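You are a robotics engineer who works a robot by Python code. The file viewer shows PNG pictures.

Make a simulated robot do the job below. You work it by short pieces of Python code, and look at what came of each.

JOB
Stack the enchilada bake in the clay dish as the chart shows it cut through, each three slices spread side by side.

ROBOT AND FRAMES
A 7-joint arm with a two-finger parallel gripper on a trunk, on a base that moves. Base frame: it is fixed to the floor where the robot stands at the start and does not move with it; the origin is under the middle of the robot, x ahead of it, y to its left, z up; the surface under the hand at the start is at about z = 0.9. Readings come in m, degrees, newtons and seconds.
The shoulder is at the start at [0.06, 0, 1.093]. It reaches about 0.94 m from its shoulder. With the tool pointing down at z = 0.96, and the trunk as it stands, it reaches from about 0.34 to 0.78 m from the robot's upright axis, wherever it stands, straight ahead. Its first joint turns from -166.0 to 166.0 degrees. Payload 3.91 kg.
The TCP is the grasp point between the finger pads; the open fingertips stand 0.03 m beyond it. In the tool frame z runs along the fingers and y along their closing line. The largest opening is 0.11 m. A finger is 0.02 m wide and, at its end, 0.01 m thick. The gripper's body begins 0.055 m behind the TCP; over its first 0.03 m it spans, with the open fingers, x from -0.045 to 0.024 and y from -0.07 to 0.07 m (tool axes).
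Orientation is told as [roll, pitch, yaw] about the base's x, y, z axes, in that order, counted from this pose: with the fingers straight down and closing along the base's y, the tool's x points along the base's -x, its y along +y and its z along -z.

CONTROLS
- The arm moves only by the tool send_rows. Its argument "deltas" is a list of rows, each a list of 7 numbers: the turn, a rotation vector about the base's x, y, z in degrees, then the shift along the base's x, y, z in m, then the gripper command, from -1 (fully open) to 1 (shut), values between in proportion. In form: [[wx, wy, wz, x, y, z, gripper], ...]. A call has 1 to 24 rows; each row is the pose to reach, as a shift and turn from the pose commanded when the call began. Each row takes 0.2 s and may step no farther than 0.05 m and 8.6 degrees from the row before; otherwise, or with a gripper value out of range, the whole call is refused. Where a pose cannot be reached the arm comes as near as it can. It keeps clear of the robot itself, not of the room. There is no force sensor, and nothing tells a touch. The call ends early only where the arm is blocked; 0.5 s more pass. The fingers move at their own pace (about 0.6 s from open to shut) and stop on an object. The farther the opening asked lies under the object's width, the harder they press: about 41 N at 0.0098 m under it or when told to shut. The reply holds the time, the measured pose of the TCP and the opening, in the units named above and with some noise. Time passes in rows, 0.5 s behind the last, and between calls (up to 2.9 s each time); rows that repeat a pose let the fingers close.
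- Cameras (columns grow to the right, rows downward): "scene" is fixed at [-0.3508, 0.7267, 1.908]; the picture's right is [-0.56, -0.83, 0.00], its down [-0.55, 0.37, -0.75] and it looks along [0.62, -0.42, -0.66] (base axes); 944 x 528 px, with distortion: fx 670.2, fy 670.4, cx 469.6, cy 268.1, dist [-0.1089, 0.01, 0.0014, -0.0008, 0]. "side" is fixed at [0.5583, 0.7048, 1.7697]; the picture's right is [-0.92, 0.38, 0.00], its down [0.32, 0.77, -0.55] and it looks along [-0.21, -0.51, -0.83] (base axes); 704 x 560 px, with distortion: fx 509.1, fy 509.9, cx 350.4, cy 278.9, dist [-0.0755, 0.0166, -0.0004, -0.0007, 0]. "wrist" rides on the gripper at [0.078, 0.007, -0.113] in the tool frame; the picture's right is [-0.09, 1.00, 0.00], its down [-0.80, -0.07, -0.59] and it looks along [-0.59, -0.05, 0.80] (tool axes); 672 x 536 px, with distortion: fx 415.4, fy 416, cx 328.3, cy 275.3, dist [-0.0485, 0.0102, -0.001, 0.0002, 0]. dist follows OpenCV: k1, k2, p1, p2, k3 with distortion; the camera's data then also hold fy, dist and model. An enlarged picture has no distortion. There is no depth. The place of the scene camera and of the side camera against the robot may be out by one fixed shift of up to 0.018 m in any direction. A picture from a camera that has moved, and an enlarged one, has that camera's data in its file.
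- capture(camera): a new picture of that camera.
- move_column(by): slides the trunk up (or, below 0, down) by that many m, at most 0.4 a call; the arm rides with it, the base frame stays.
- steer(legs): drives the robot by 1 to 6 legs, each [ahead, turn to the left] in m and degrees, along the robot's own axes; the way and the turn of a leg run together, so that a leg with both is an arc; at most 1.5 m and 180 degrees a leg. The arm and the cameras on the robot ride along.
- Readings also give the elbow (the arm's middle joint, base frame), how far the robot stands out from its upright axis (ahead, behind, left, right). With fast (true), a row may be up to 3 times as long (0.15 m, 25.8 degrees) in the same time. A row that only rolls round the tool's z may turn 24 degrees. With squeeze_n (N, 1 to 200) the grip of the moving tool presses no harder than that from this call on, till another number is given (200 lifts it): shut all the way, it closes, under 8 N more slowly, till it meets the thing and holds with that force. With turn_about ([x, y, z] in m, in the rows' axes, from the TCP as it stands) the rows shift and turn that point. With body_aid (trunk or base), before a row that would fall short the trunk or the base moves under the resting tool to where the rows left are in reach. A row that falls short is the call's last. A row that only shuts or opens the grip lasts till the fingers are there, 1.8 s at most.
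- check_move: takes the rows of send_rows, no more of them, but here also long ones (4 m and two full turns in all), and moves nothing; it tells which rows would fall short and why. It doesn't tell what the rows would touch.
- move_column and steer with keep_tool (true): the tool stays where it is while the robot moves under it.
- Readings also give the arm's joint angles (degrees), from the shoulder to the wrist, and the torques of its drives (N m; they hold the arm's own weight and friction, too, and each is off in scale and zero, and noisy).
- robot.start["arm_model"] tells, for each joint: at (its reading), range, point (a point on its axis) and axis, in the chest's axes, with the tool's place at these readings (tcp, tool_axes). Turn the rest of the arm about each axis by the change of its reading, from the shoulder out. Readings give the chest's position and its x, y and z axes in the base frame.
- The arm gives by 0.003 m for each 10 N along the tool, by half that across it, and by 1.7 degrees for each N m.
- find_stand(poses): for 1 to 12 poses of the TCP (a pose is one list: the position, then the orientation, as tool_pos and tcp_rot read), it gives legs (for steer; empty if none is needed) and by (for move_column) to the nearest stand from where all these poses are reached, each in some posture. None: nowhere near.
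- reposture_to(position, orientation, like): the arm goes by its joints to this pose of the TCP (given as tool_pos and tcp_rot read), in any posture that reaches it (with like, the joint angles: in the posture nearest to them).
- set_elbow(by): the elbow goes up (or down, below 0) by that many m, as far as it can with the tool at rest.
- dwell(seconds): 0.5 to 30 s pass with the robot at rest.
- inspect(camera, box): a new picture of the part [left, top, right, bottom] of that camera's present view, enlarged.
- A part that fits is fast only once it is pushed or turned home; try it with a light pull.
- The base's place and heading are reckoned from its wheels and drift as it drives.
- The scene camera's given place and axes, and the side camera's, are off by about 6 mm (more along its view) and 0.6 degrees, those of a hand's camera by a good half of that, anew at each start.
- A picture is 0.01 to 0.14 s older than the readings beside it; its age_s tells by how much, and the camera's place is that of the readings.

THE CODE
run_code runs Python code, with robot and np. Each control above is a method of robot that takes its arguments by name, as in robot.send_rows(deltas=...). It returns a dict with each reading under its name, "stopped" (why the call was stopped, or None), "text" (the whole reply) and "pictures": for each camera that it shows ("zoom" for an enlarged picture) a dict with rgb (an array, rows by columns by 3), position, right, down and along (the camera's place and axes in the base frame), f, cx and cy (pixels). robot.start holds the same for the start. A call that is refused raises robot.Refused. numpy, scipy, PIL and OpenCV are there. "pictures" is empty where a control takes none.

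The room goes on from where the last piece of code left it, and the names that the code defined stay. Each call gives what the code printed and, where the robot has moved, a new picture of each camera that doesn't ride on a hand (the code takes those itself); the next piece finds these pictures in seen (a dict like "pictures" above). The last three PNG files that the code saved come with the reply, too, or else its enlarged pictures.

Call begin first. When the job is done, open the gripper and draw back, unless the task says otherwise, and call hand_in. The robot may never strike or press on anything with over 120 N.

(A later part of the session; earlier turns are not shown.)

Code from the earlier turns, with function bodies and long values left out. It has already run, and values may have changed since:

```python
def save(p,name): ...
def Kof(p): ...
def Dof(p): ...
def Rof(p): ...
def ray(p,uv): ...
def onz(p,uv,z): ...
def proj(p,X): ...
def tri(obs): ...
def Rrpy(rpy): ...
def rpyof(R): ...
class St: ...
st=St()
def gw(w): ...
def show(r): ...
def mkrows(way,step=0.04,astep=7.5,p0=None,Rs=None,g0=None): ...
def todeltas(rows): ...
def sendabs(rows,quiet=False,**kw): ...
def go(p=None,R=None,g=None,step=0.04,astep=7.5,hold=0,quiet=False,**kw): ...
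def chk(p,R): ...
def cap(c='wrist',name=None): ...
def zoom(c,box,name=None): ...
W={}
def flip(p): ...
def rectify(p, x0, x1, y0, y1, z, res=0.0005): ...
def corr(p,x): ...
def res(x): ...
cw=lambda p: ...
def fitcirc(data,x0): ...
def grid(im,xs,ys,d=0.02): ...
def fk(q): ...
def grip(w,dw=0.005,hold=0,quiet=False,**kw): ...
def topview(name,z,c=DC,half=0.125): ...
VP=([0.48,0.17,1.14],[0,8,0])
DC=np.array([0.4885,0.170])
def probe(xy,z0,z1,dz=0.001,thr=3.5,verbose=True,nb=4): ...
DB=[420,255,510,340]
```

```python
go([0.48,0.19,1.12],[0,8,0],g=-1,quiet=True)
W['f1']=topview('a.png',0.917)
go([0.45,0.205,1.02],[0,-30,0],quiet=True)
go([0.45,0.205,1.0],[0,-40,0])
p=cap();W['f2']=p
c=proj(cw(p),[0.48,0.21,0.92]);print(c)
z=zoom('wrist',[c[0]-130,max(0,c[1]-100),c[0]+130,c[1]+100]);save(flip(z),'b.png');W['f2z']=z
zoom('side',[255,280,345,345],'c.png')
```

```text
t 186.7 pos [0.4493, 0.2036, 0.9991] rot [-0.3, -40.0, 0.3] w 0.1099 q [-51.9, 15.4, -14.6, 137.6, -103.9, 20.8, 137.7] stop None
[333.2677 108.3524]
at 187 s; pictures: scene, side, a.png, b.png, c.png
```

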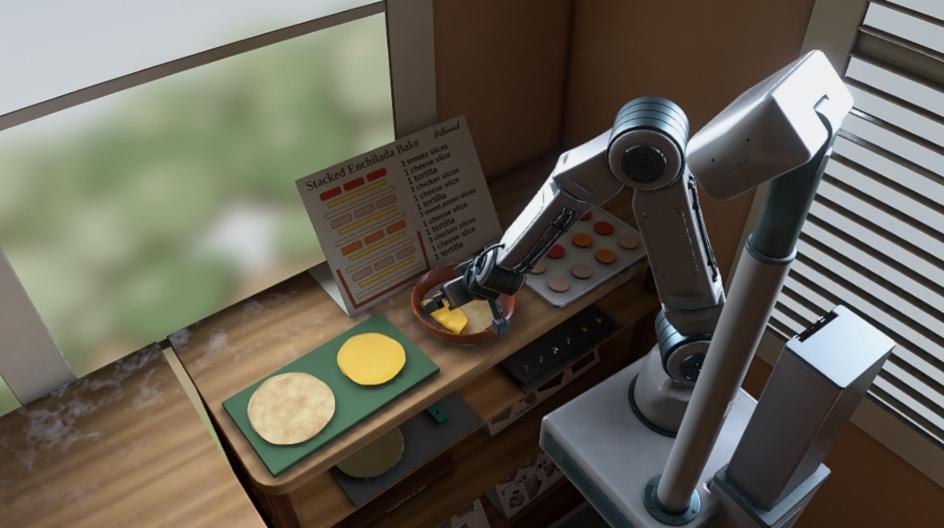

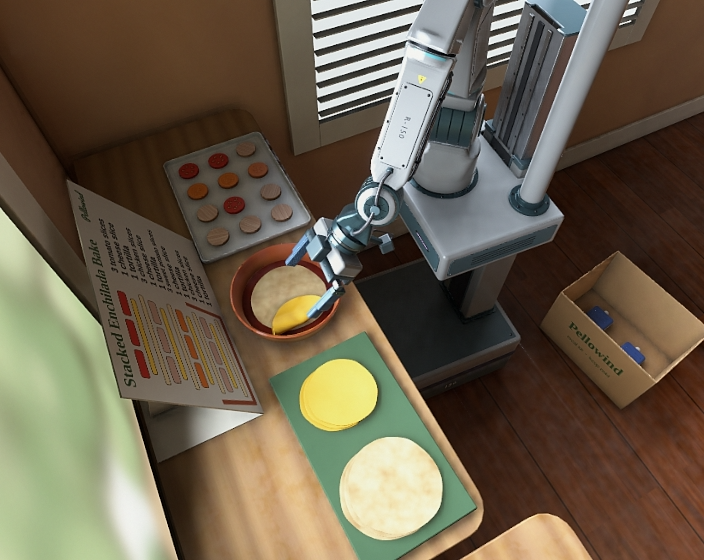

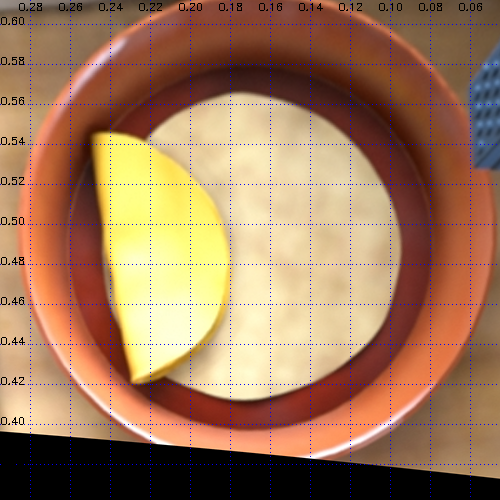

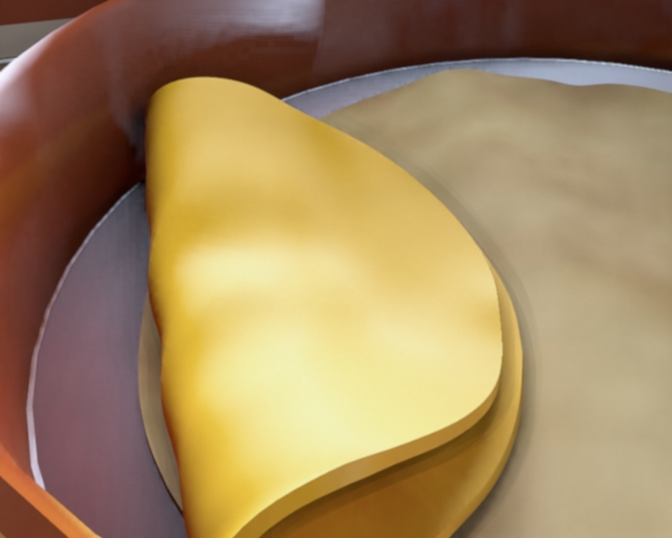

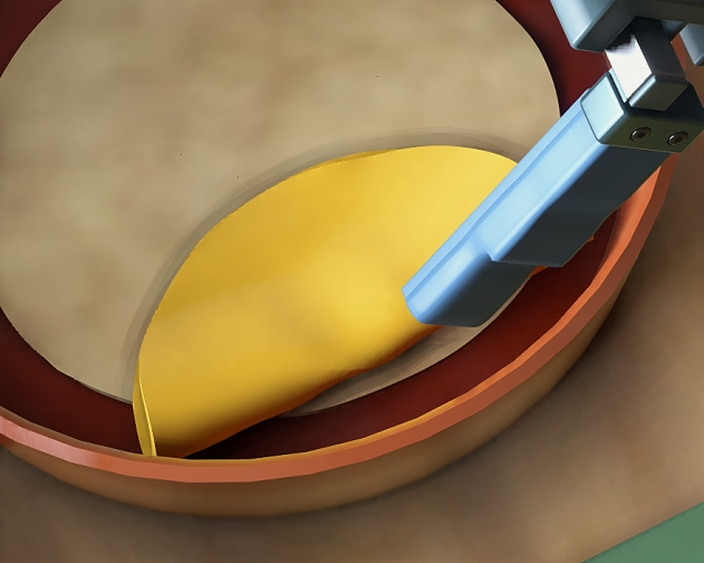

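```python
go([0.45,0.205,1.03],[0,-30,0],quiet=True,astep=4)
go([0.48,0.2,1.06],[0,0,9],g=gw(0.08),astep=4)
n9=np.array([-np.sin(np.radians(9)),np.cos(np.radians(9))])
c0=np.array([0.4835,0.240])+n9*(0.005-0.04)
go([*c0,0.985],step=0.02)
go([*c0,0.966],step=0.006)
cap('wrist','a.png');zoom('scene',DB,'b.png');zoom('side',[240,260,345,345],'c.png')
```

```text
t 189.9 pos [0.4793, 0.2002, 1.0599] rot [0.0, -0.2, 8.7] w 0.0799 q [-17.6, 19.2, 9.5, 107.1, -3.7, 53.9, 20.0] stop None
t 191.3 pos [0.4886, 0.2064, 0.986] rot [0.0, -0.2, 8.7] w 0.0799 q [-18.7, 27.0, 8.5, 109.3, -5.5, 44.0, 21.6] stop None
t 192.4 pos [0.488, 0.2052, 0.966] rot [0.0, -0.1, 8.7] w 0.0799 q [-19.0, 28.8, 8.2, 110.0, -5.9, 41.4, 21.9] stop None
at 192 s; pictures: scene, side, a.png, b.png, c.png
```

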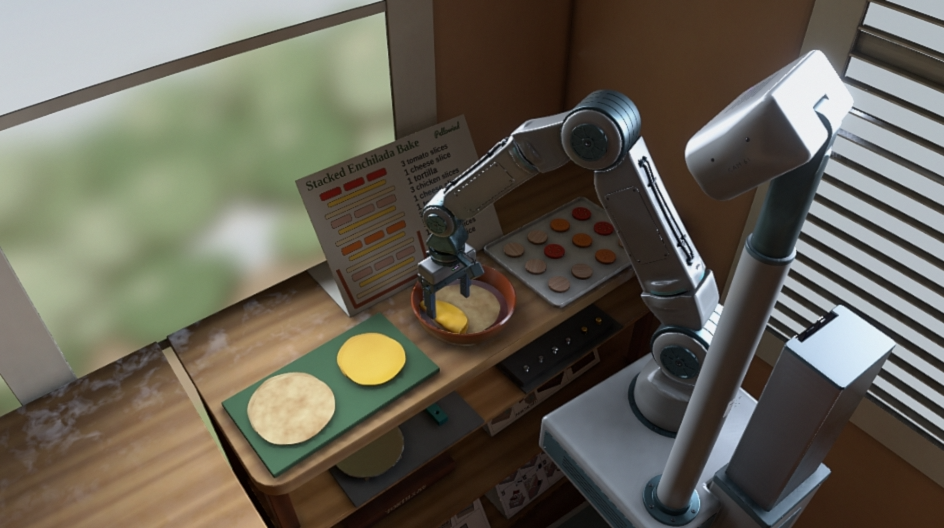

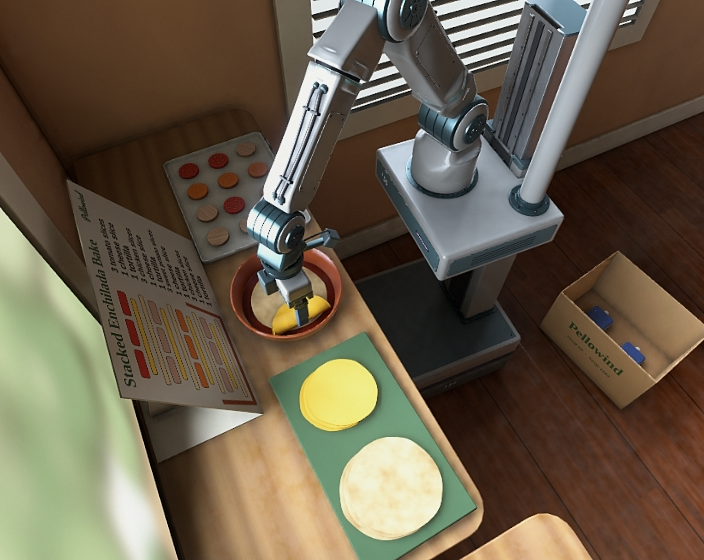

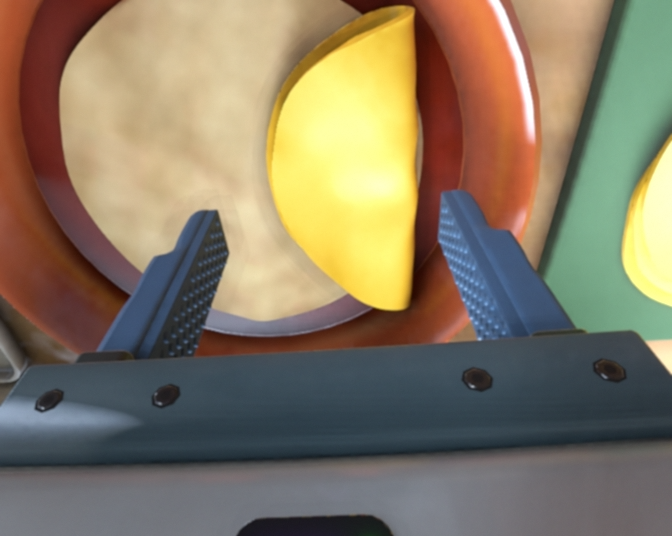

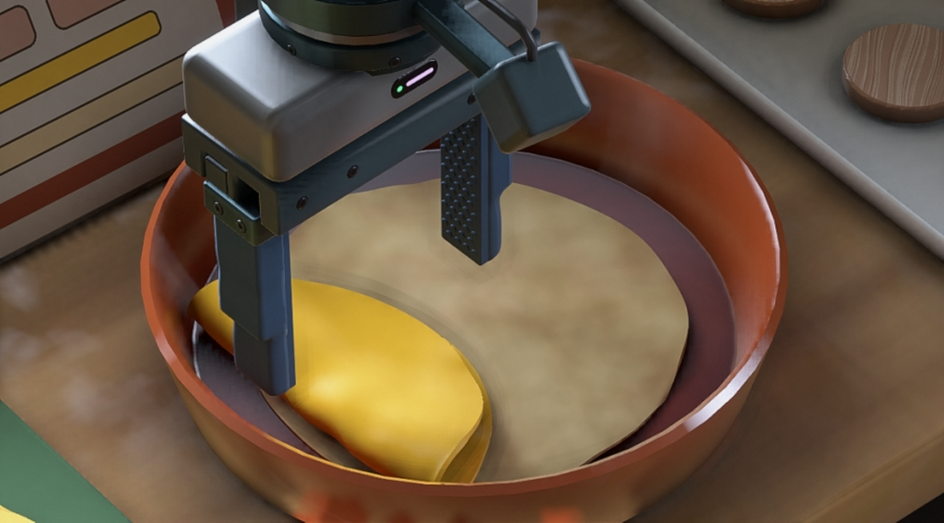

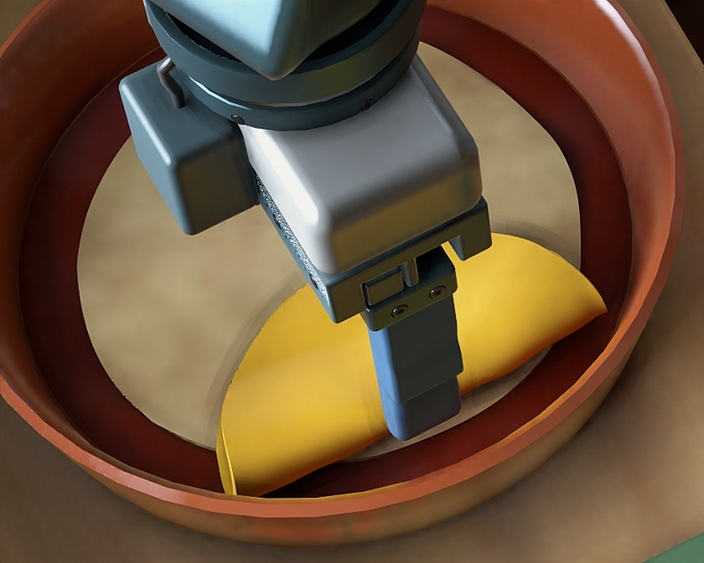

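```python
c1=c0+np.array([-0.001,-0.001])
go([*c1,0.945],step=0.004)
cap('wrist','a.png')
go([c1[0]+0.002,c1[1]-0.028,0.945],step=0.004)
cap('wrist','c.png');zoom('scene',DB,'b.png')
```

```text
t 193.8 pos [0.488, 0.2056, 0.9442] rot [0.0, -0.1, 8.7] w 0.0799 q [-19.3, 31.0, 7.8, 110.9, -6.4, 38.5, 22.3] stop None
t 195.7 pos [0.4888, 0.1766, 0.9445] rot [0.0, -0.1, 8.7] w 0.0799 q [-16.0, 29.9, 7.7, 113.0, -6.2, 37.3, 18.9] stop None
at 196 s; pictures: scene, side, a.png, c.png, b.png
```

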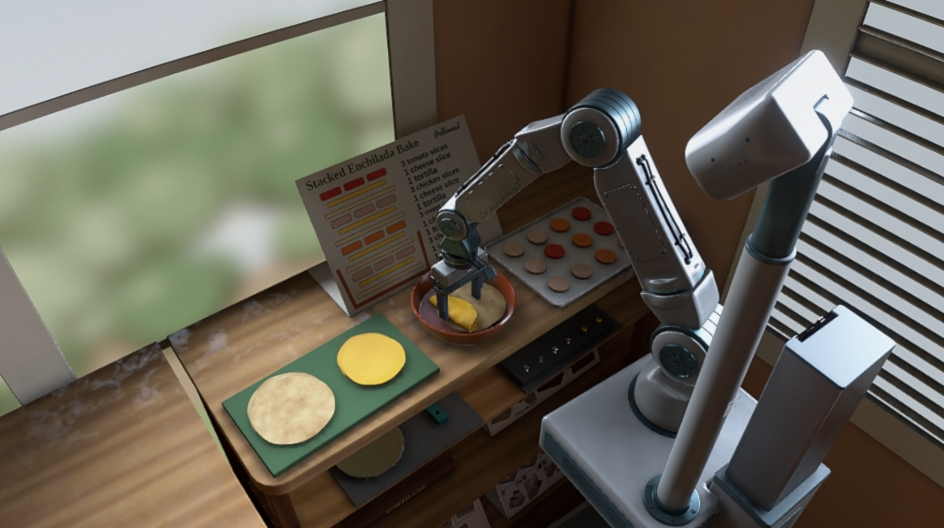

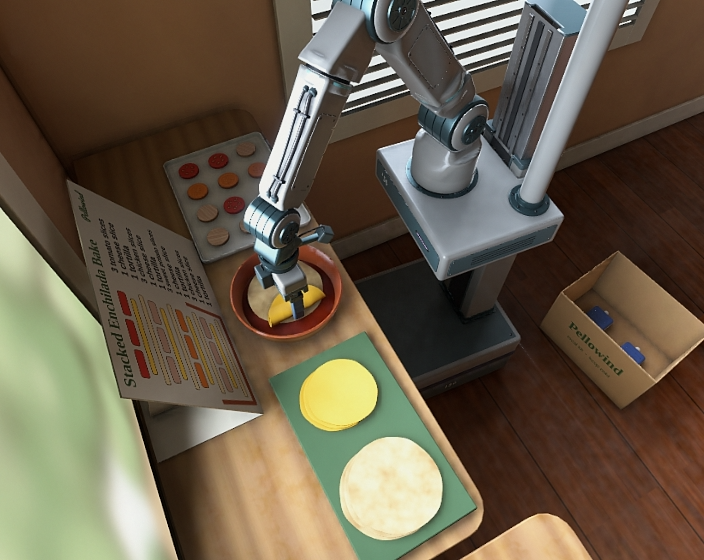

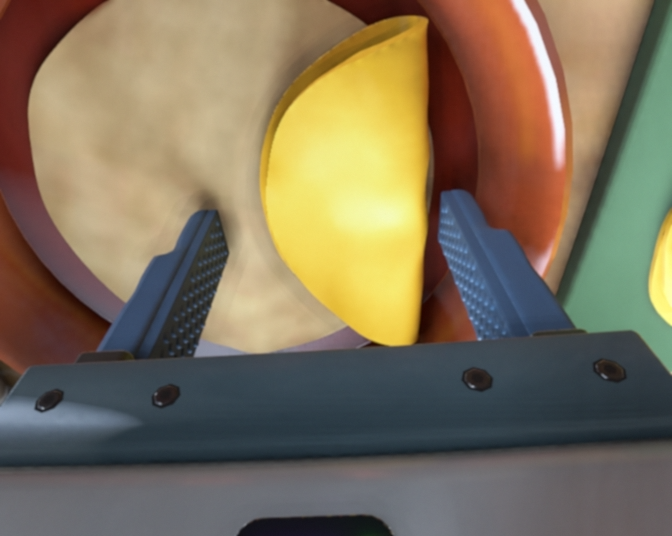

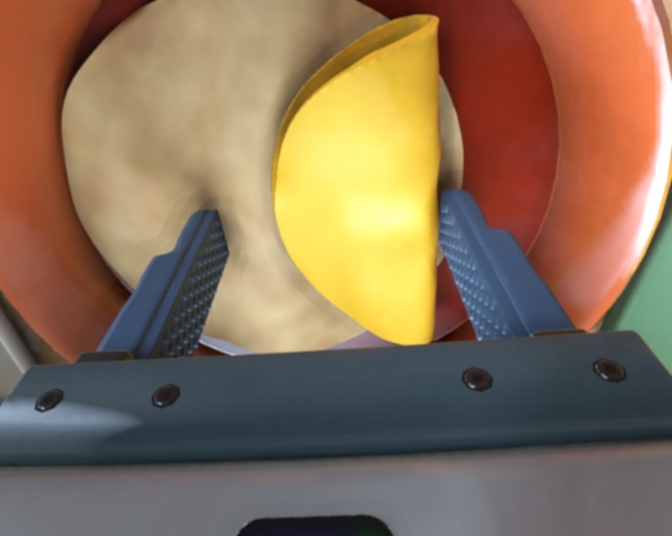

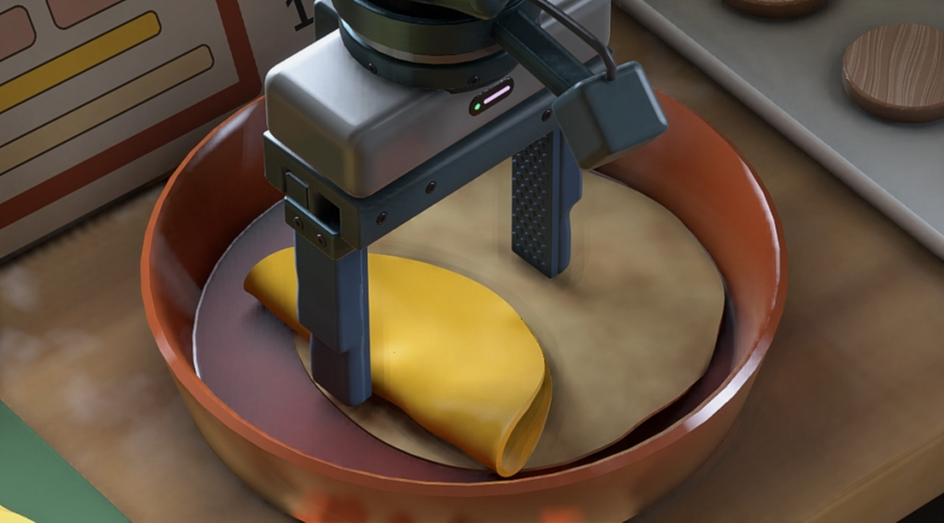

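```python
p=st.p.copy()
go([p[0],p[1]+0.003,0.975],step=0.01,quiet=True)
go([0.4815,0.236,0.975],g=gw(0.001),step=0.02,hold=2)
go([0.4815,0.236,0.945],step=0.006)
cap('wrist','a.png')
go([0.484,0.206,0.945],step=0.004)
cap('wrist','c.png');zoom('scene',DB,'b.png')
```

```text
t 198.2 pos [0.4817, 0.2354, 0.9741] rot [0.0, 0.0, 8.6] w 0.0 q [-22.5, 28.9, 8.6, 108.2, -6.0, 43.2, 25.7] stop None
t 199.5 pos [0.4827, 0.2364, 0.9447] rot [0.1, 0.1, 8.7] w 0.0 q [-22.9, 32.0, 8.0, 108.9, -6.6, 39.5, 26.1] stop None
t 201.5 pos [0.4841, 0.2057, 0.9447] rot [0.1, -0.1, 8.8] w 0.0 q [-19.5, 30.7, 7.9, 111.4, -6.4, 38.1, 22.7] stop None
at 201 s; pictures: scene, side, a.png, c.png, b.png
```

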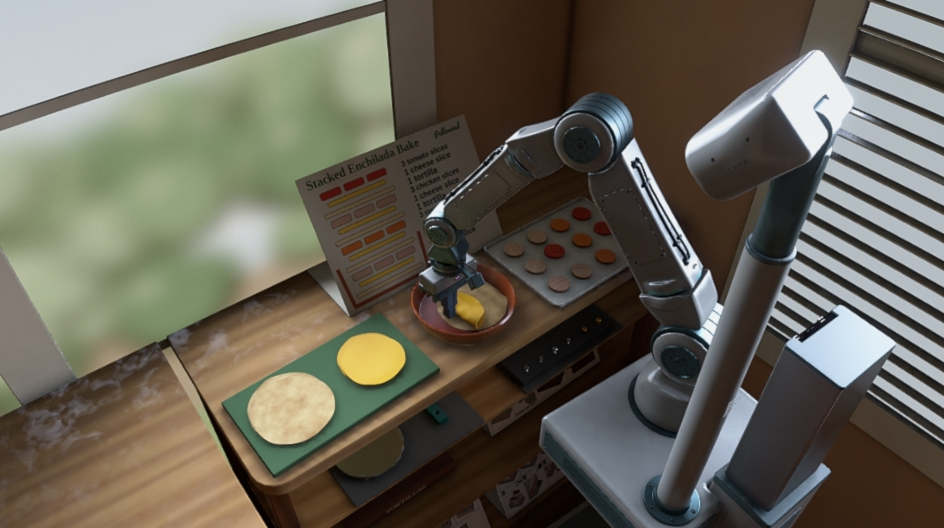

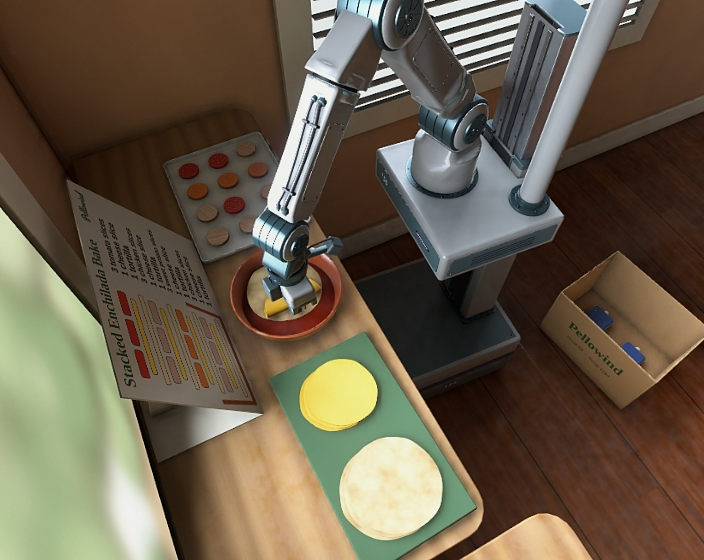

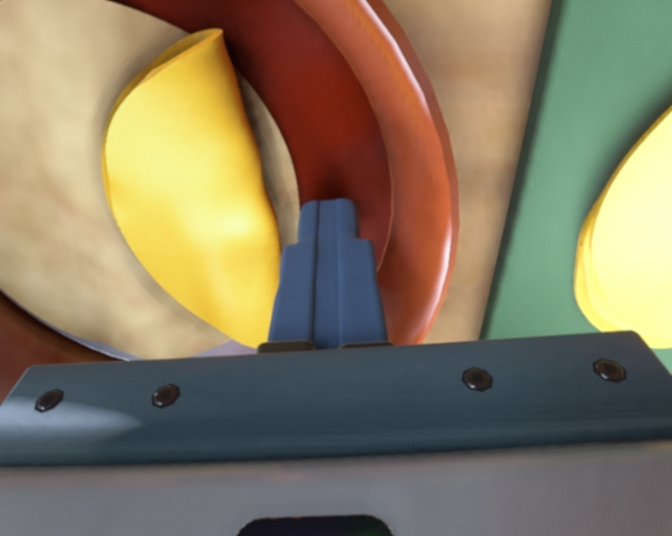

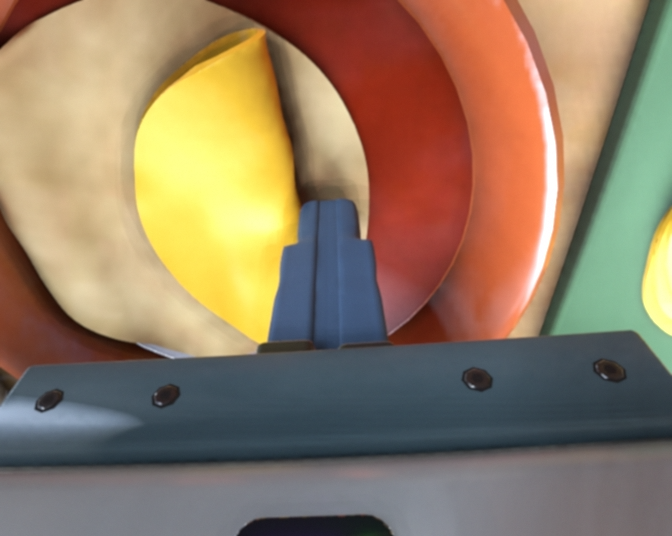

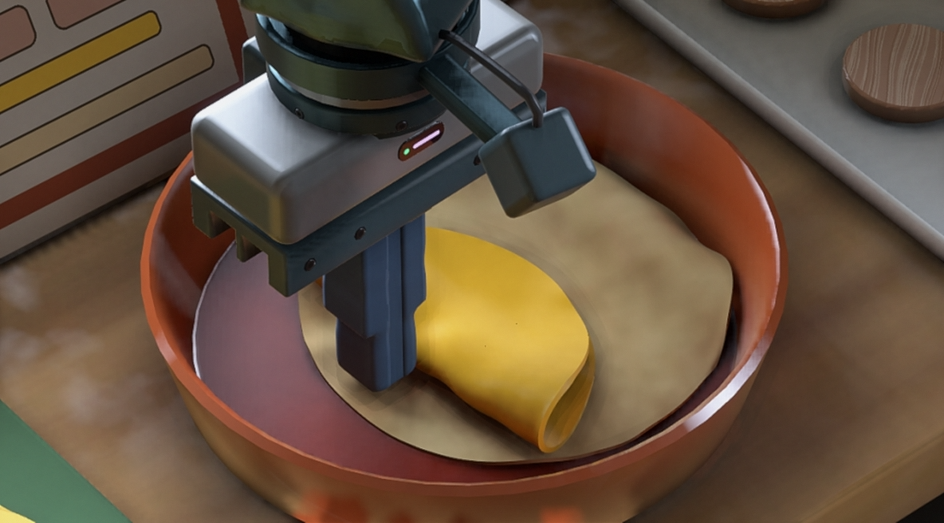

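```python
go([0.487,0.181,0.945],step=0.004)
cap('wrist','c.png');zoom('scene',DB,'b.png');zoom('side',[230,240,345,340],'a.png')
```

```text
t 203.2 pos [0.4864, 0.1817, 0.945] rot [0.1, -0.1, 8.9] w 0.0 q [-16.6, 29.8, 7.9, 113.0, -6.2, 37.5, 19.7] stop None
at 203 s; pictures: scene, side, c.png, b.png, a.png
```

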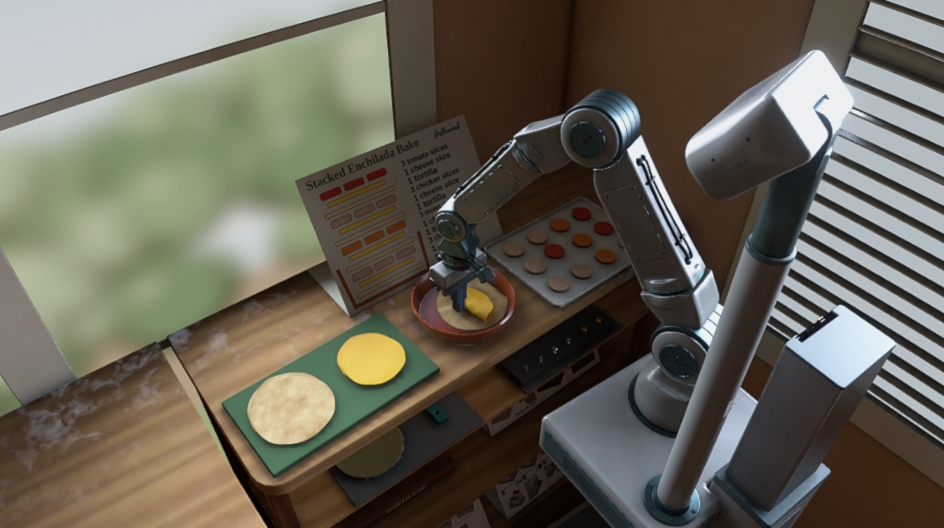

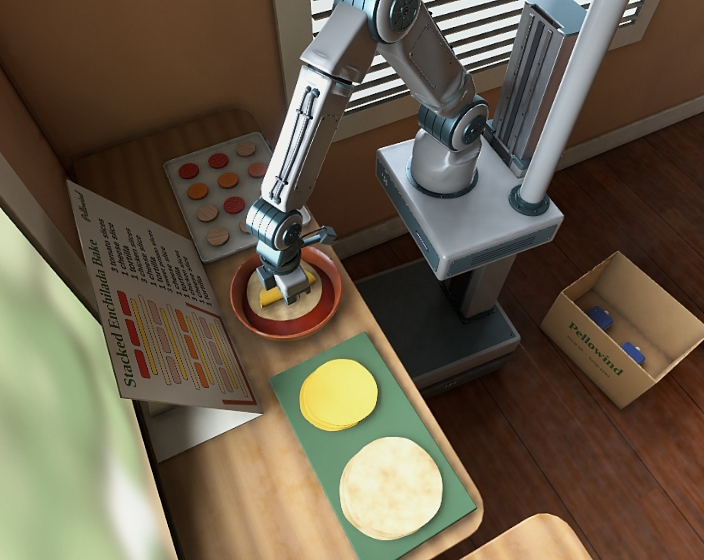

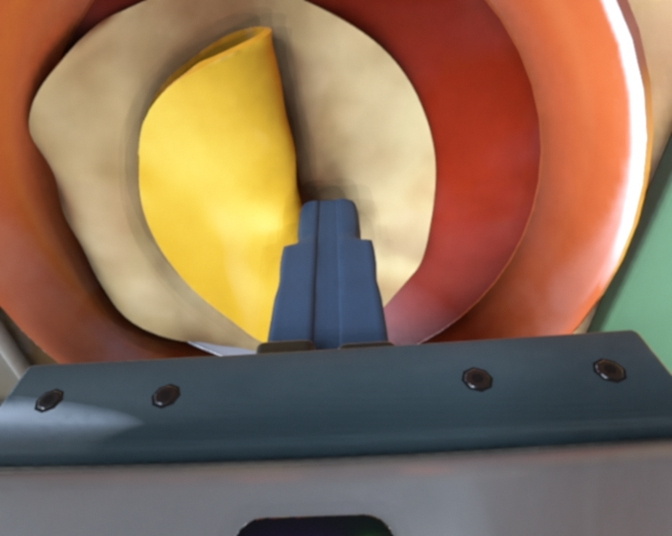

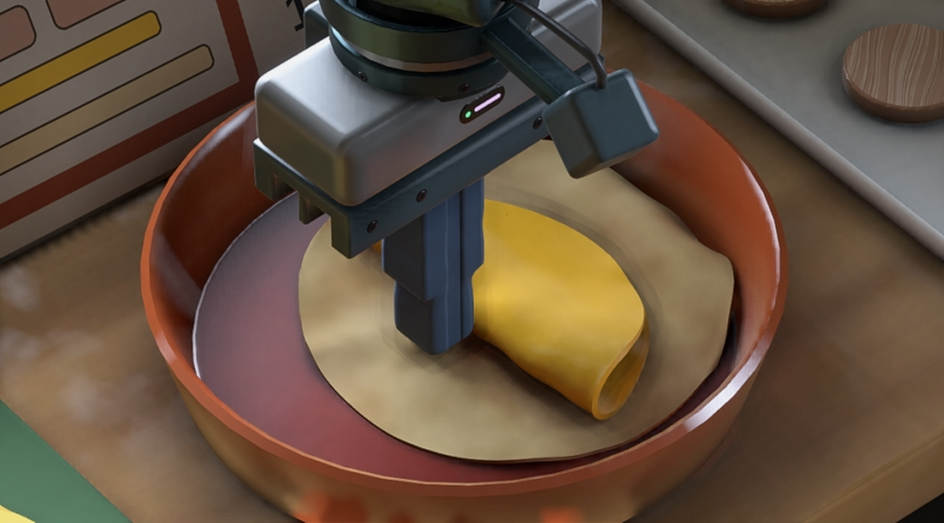

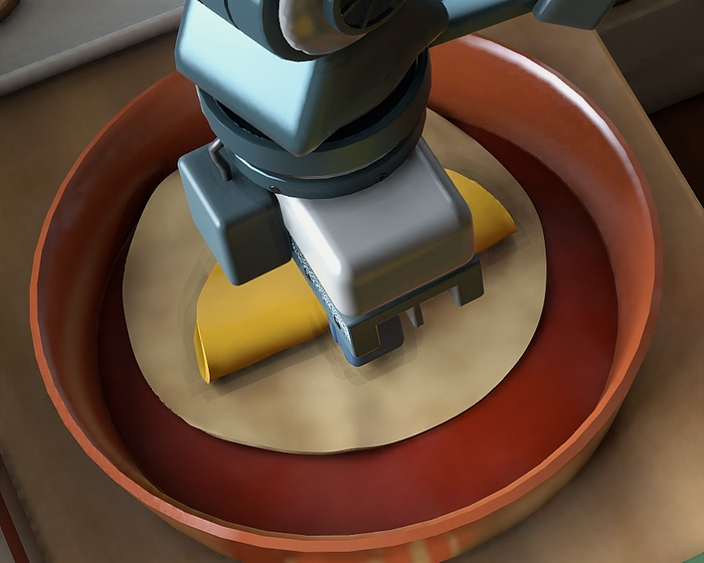

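```python
go([0.491,0.158,0.945],step=0.004)
go([0.490,0.166,0.948],step=0.004,quiet=True)
go([0.490,0.168,1.03],step=0.02,quiet=True)
go(*VP,g=-1)
W['f3']=topview('a.png',0.914)
zoom('scene',DB,'b.png');zoom('side',[230,240,345,340],'c.png')
```

```text
t 204.8 pos [0.4912, 0.1591, 0.9441] rot [0.2, 0.0, 8.7] w 0.0 q [-13.8, 29.3, 7.7, 113.8, -6.1, 37.1, 16.7] stop None
t 208.4 pos [0.4809, 0.1691, 1.1405] rot [0.0, 8.1, 0.0] w 0.11 q [-13.6, 16.5, 8.5, 96.8, 0.6, 74.3, 21.6] stop None
at 208 s; pictures: scene, side, a.png, b.png, c.png
```

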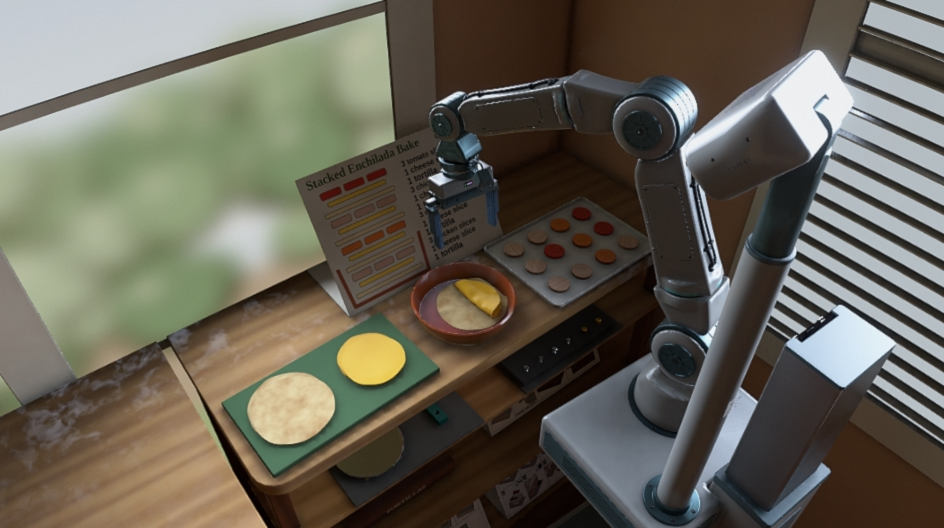

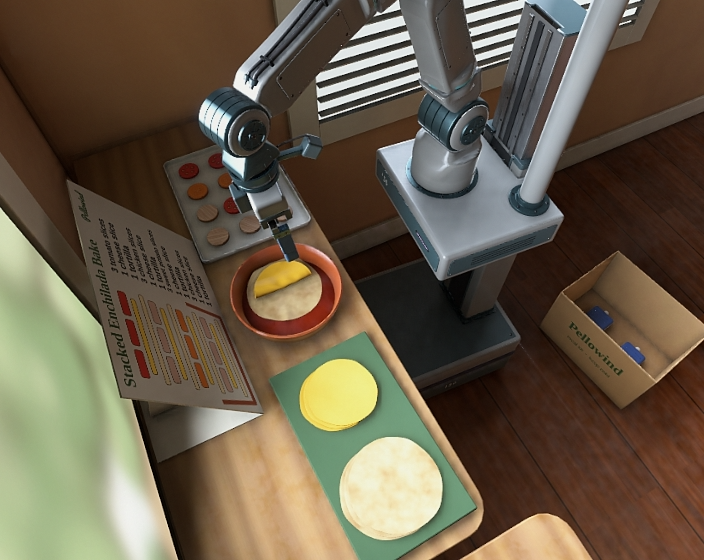

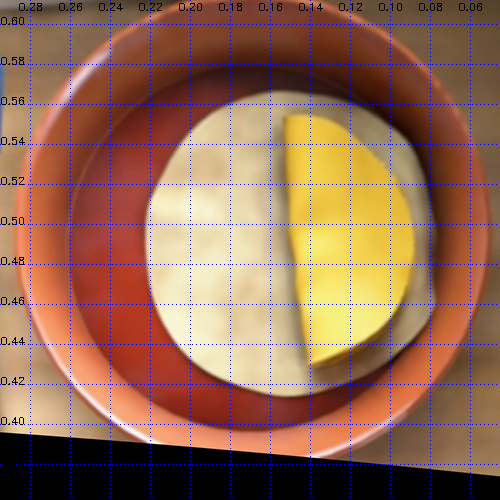

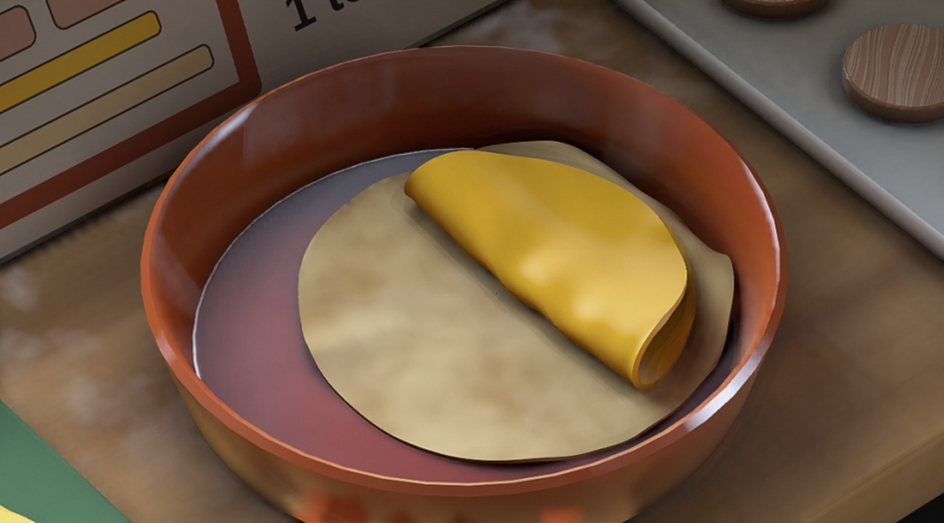

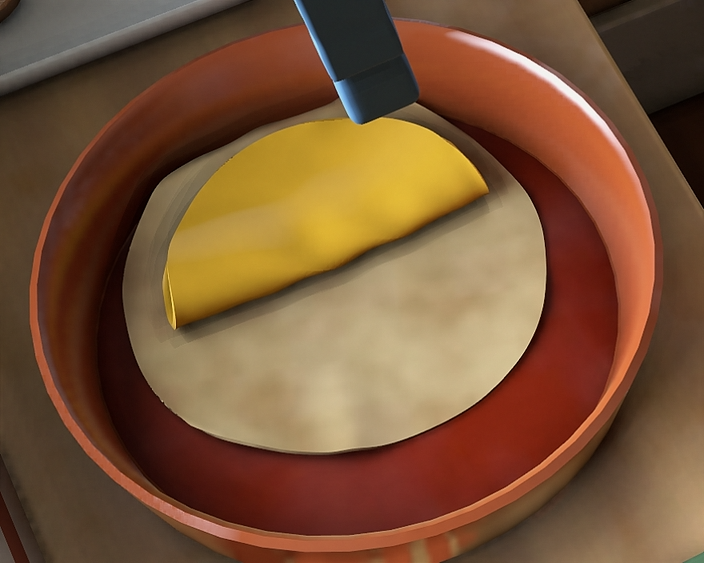

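```python
go([0.494,0.108,1.03],[0,0,7],g=gw(0.001),quiet=True)
go([0.494,0.108,0.968],step=0.02,quiet=True)
go([0.494,0.108,0.951],step=0.004)
zoom('scene',DB,'a.png')
go([0.4915,0.128,0.952],step=0.003)
zoom('scene',DB,'b.png');cap('wrist','c.png')
```

```text
t 212.4 pos [0.4945, 0.1081, 0.9506] rot [-0.1, 0.3, 6.9] w 0.0001 q [-9.3, 27.6, 5.7, 115.7, -4.4, 37.2, 10.9] stop None
t 214.1 pos [0.4922, 0.1284, 0.9506] rot [-0.1, 0.3, 6.9] w 0.0001 q [-11.7, 27.8, 5.8, 115.1, -4.5, 37.6, 13.4] stop None
at 214 s; pictures: scene, side, a.png, b.png, c.png
```

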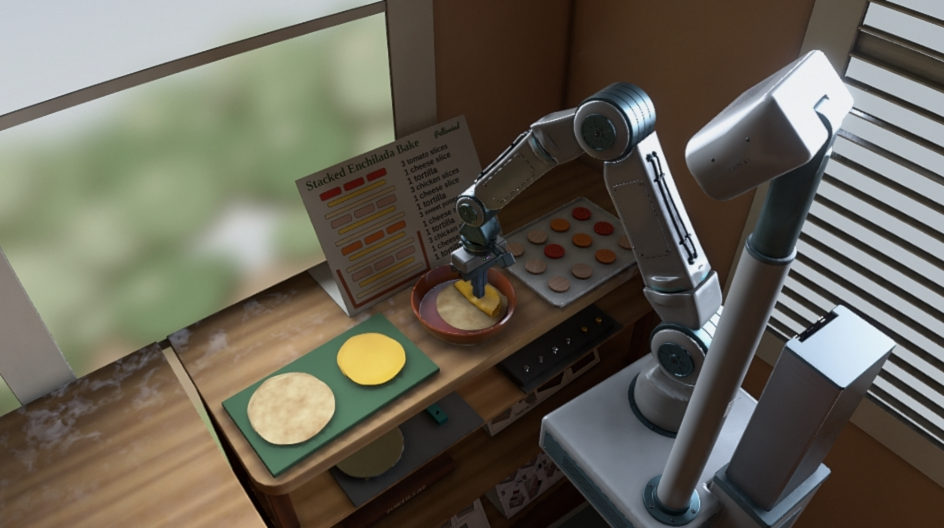

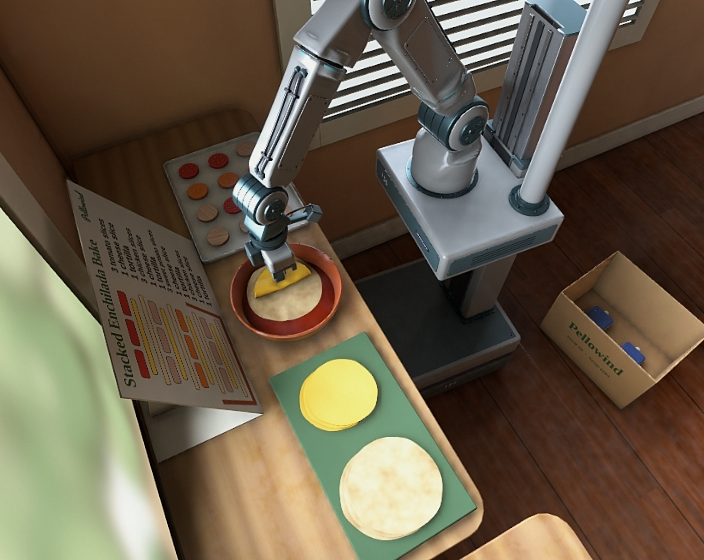

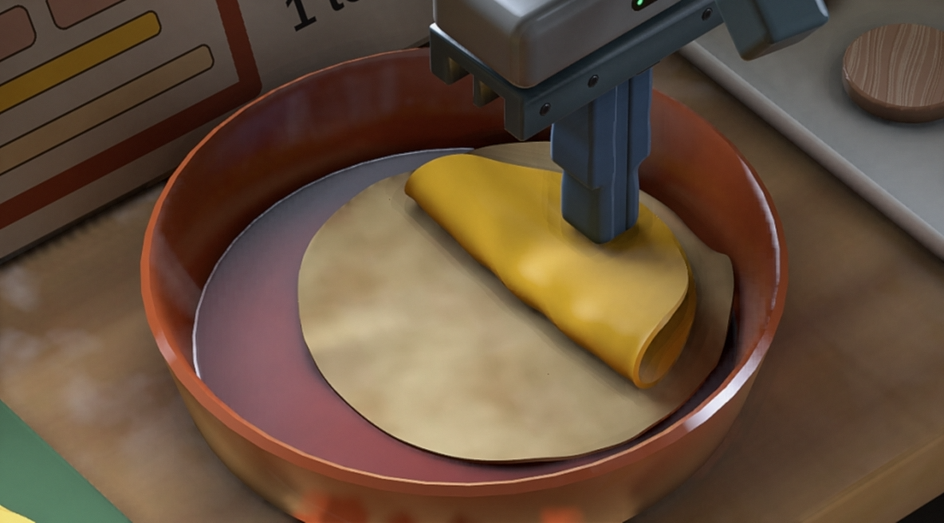

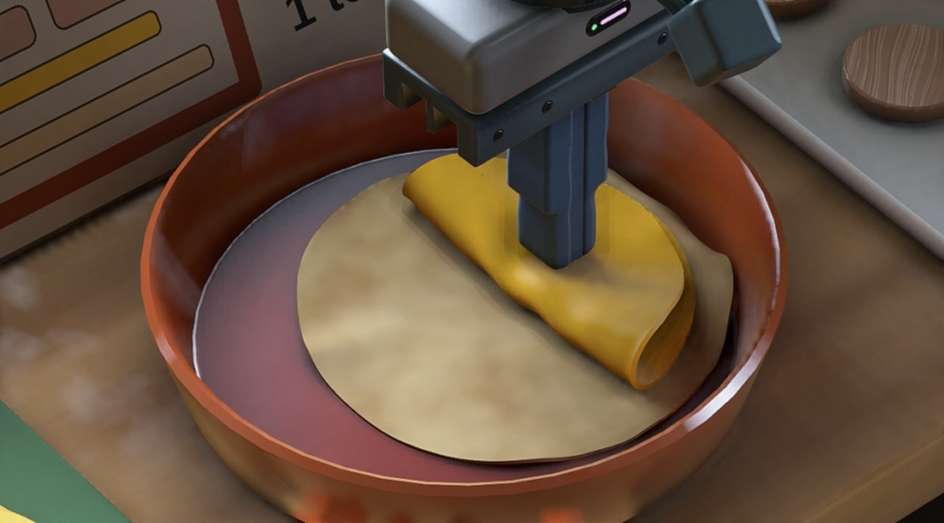

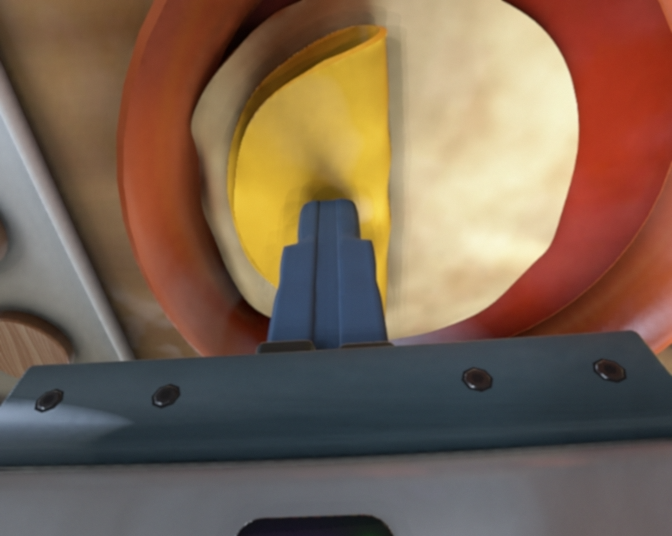

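```python
go([0.4915,0.128,0.975],step=0.008,quiet=True)
go([0.488,0.190,0.975],step=0.02,quiet=True)
go([0.488,0.190,0.948],step=0.008,quiet=True)
o=probe([0.488,0.190],0.946,0.938,thr=2.5)
z=st.p[2]
go([0.487,0.214,z],step=0.004)
go([0.487,0.214,0.96],step=0.006,quiet=True)
go([0.487,0.20,1.04],step=0.03,quiet=True)
go(*VP,g=-1)
W['f4']=topview('a.png',0.914)
zoom('scene',DB,'b.png');zoom('side',[230,240,345,340],'c.png')
```

```text
0.9460 0.3mm -0.0N | 0.9450 -0.4mm 0.1N | 0.9440 -0.3mm -0.5N | 0.9430 0.8mm -0.6N | 0.9420 -0.3mm 0.3N | 0.9410 -0.3mm 0.2N | 0.9400 -1.5mm -0.0N | 0.9390 -0.8mm 1.6N | 0.9380 0.1mm 2.2N
t 223.7 pos [0.4873, 0.2134, 0.9401] rot [-0.1, 0.3, 6.8] w 0.0001 q [-21.7, 32.1, 6.1, 109.9, -5.3, 38.6, 24.1] stop None
t 226.9 pos [0.4787, 0.1703, 1.1422] rot [0.1, 8.0, 0.1] w 0.1098 q [-15.9, 16.2, 6.1, 97.0, 1.4, 74.3, 21.3] stop None
at 227 s; pictures: scene, side, a.png, b.png, c.png
```

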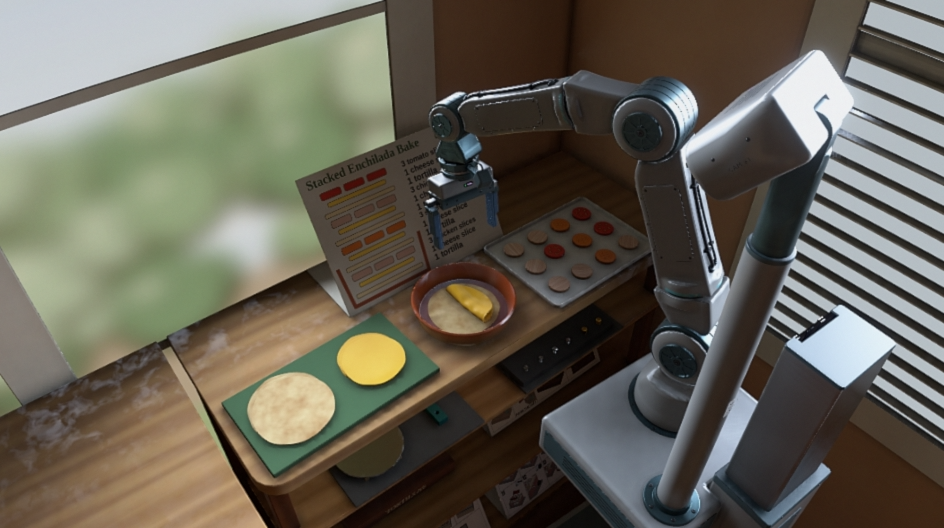

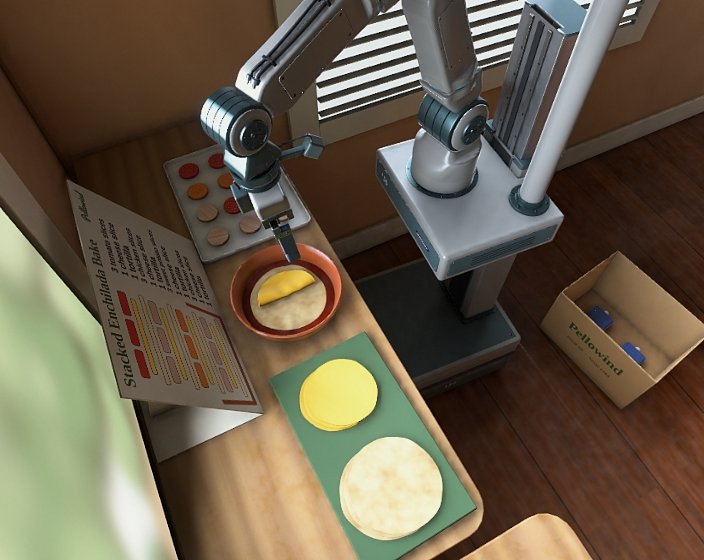

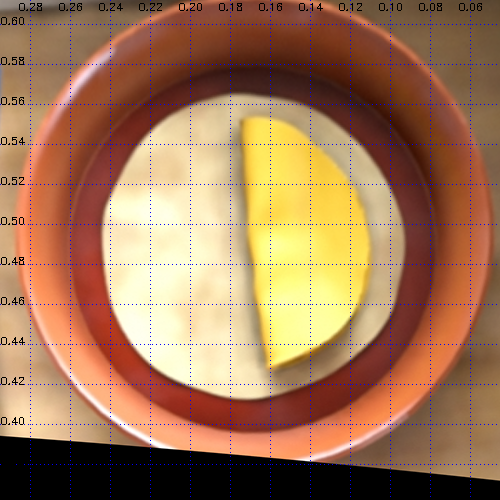

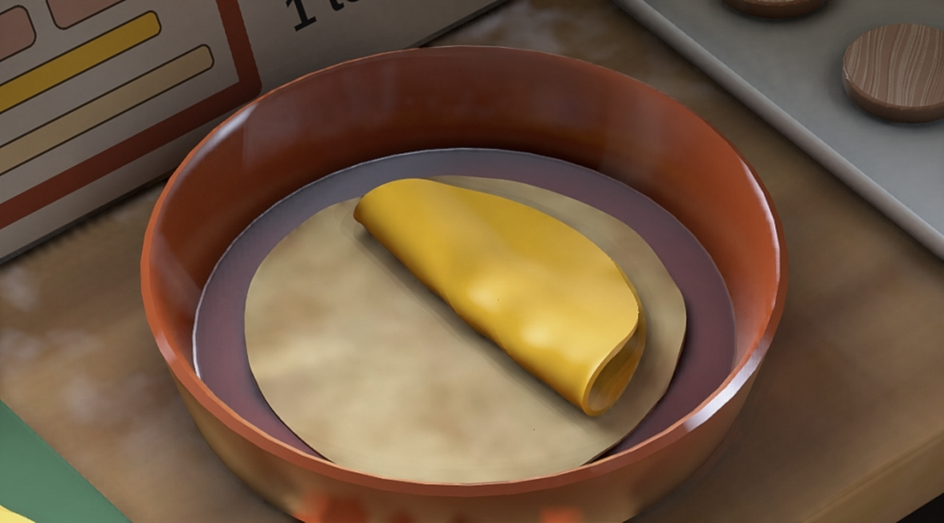

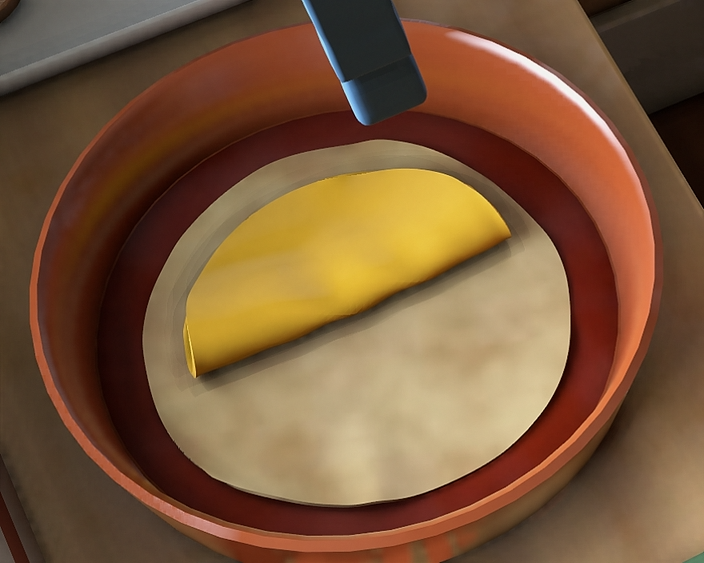

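```python
print(chk([0.495,0.115,0.99],[0,-25,97]))
go([0.493,0.12,1.06],[0,0,97],quiet=True)
go([0.495,0.115,1.02],[0,-25,97],astep=4,quiet=True)
go([0.495,0.105,0.995],step=0.015)
p=cap('wrist','a.png');W['f5']=p
c=proj(cw(p),[0.492,0.13,0.915]);print(c)
z=zoom('wrist',[c[0]-160,max(0,c[1]-110),c[0]+160,c[1]+110]);save(flip(z),'b.png')
c=proj(cw(p),[0.492,0.112,0.914]);print(c)
z=zoom('wrist',[c[0]-80,max(0,c[1]-55),c[0]+80,c[1]+55]);save(flip(z),'c.png')
```

```text
every row is in reach
t 232.7 pos [0.4956, 0.1054, 0.9947] rot [-0.2, -24.8, 97.2] w 0.1098 q [20.0, 26.8, 27.5, 115.4, 18.9, 42.9, -106.2] stop None
[329.8905 142.3183]
[331.5888 110.1642]
at 233 s; pictures: scene, side, a.png, b.png, c.png
```

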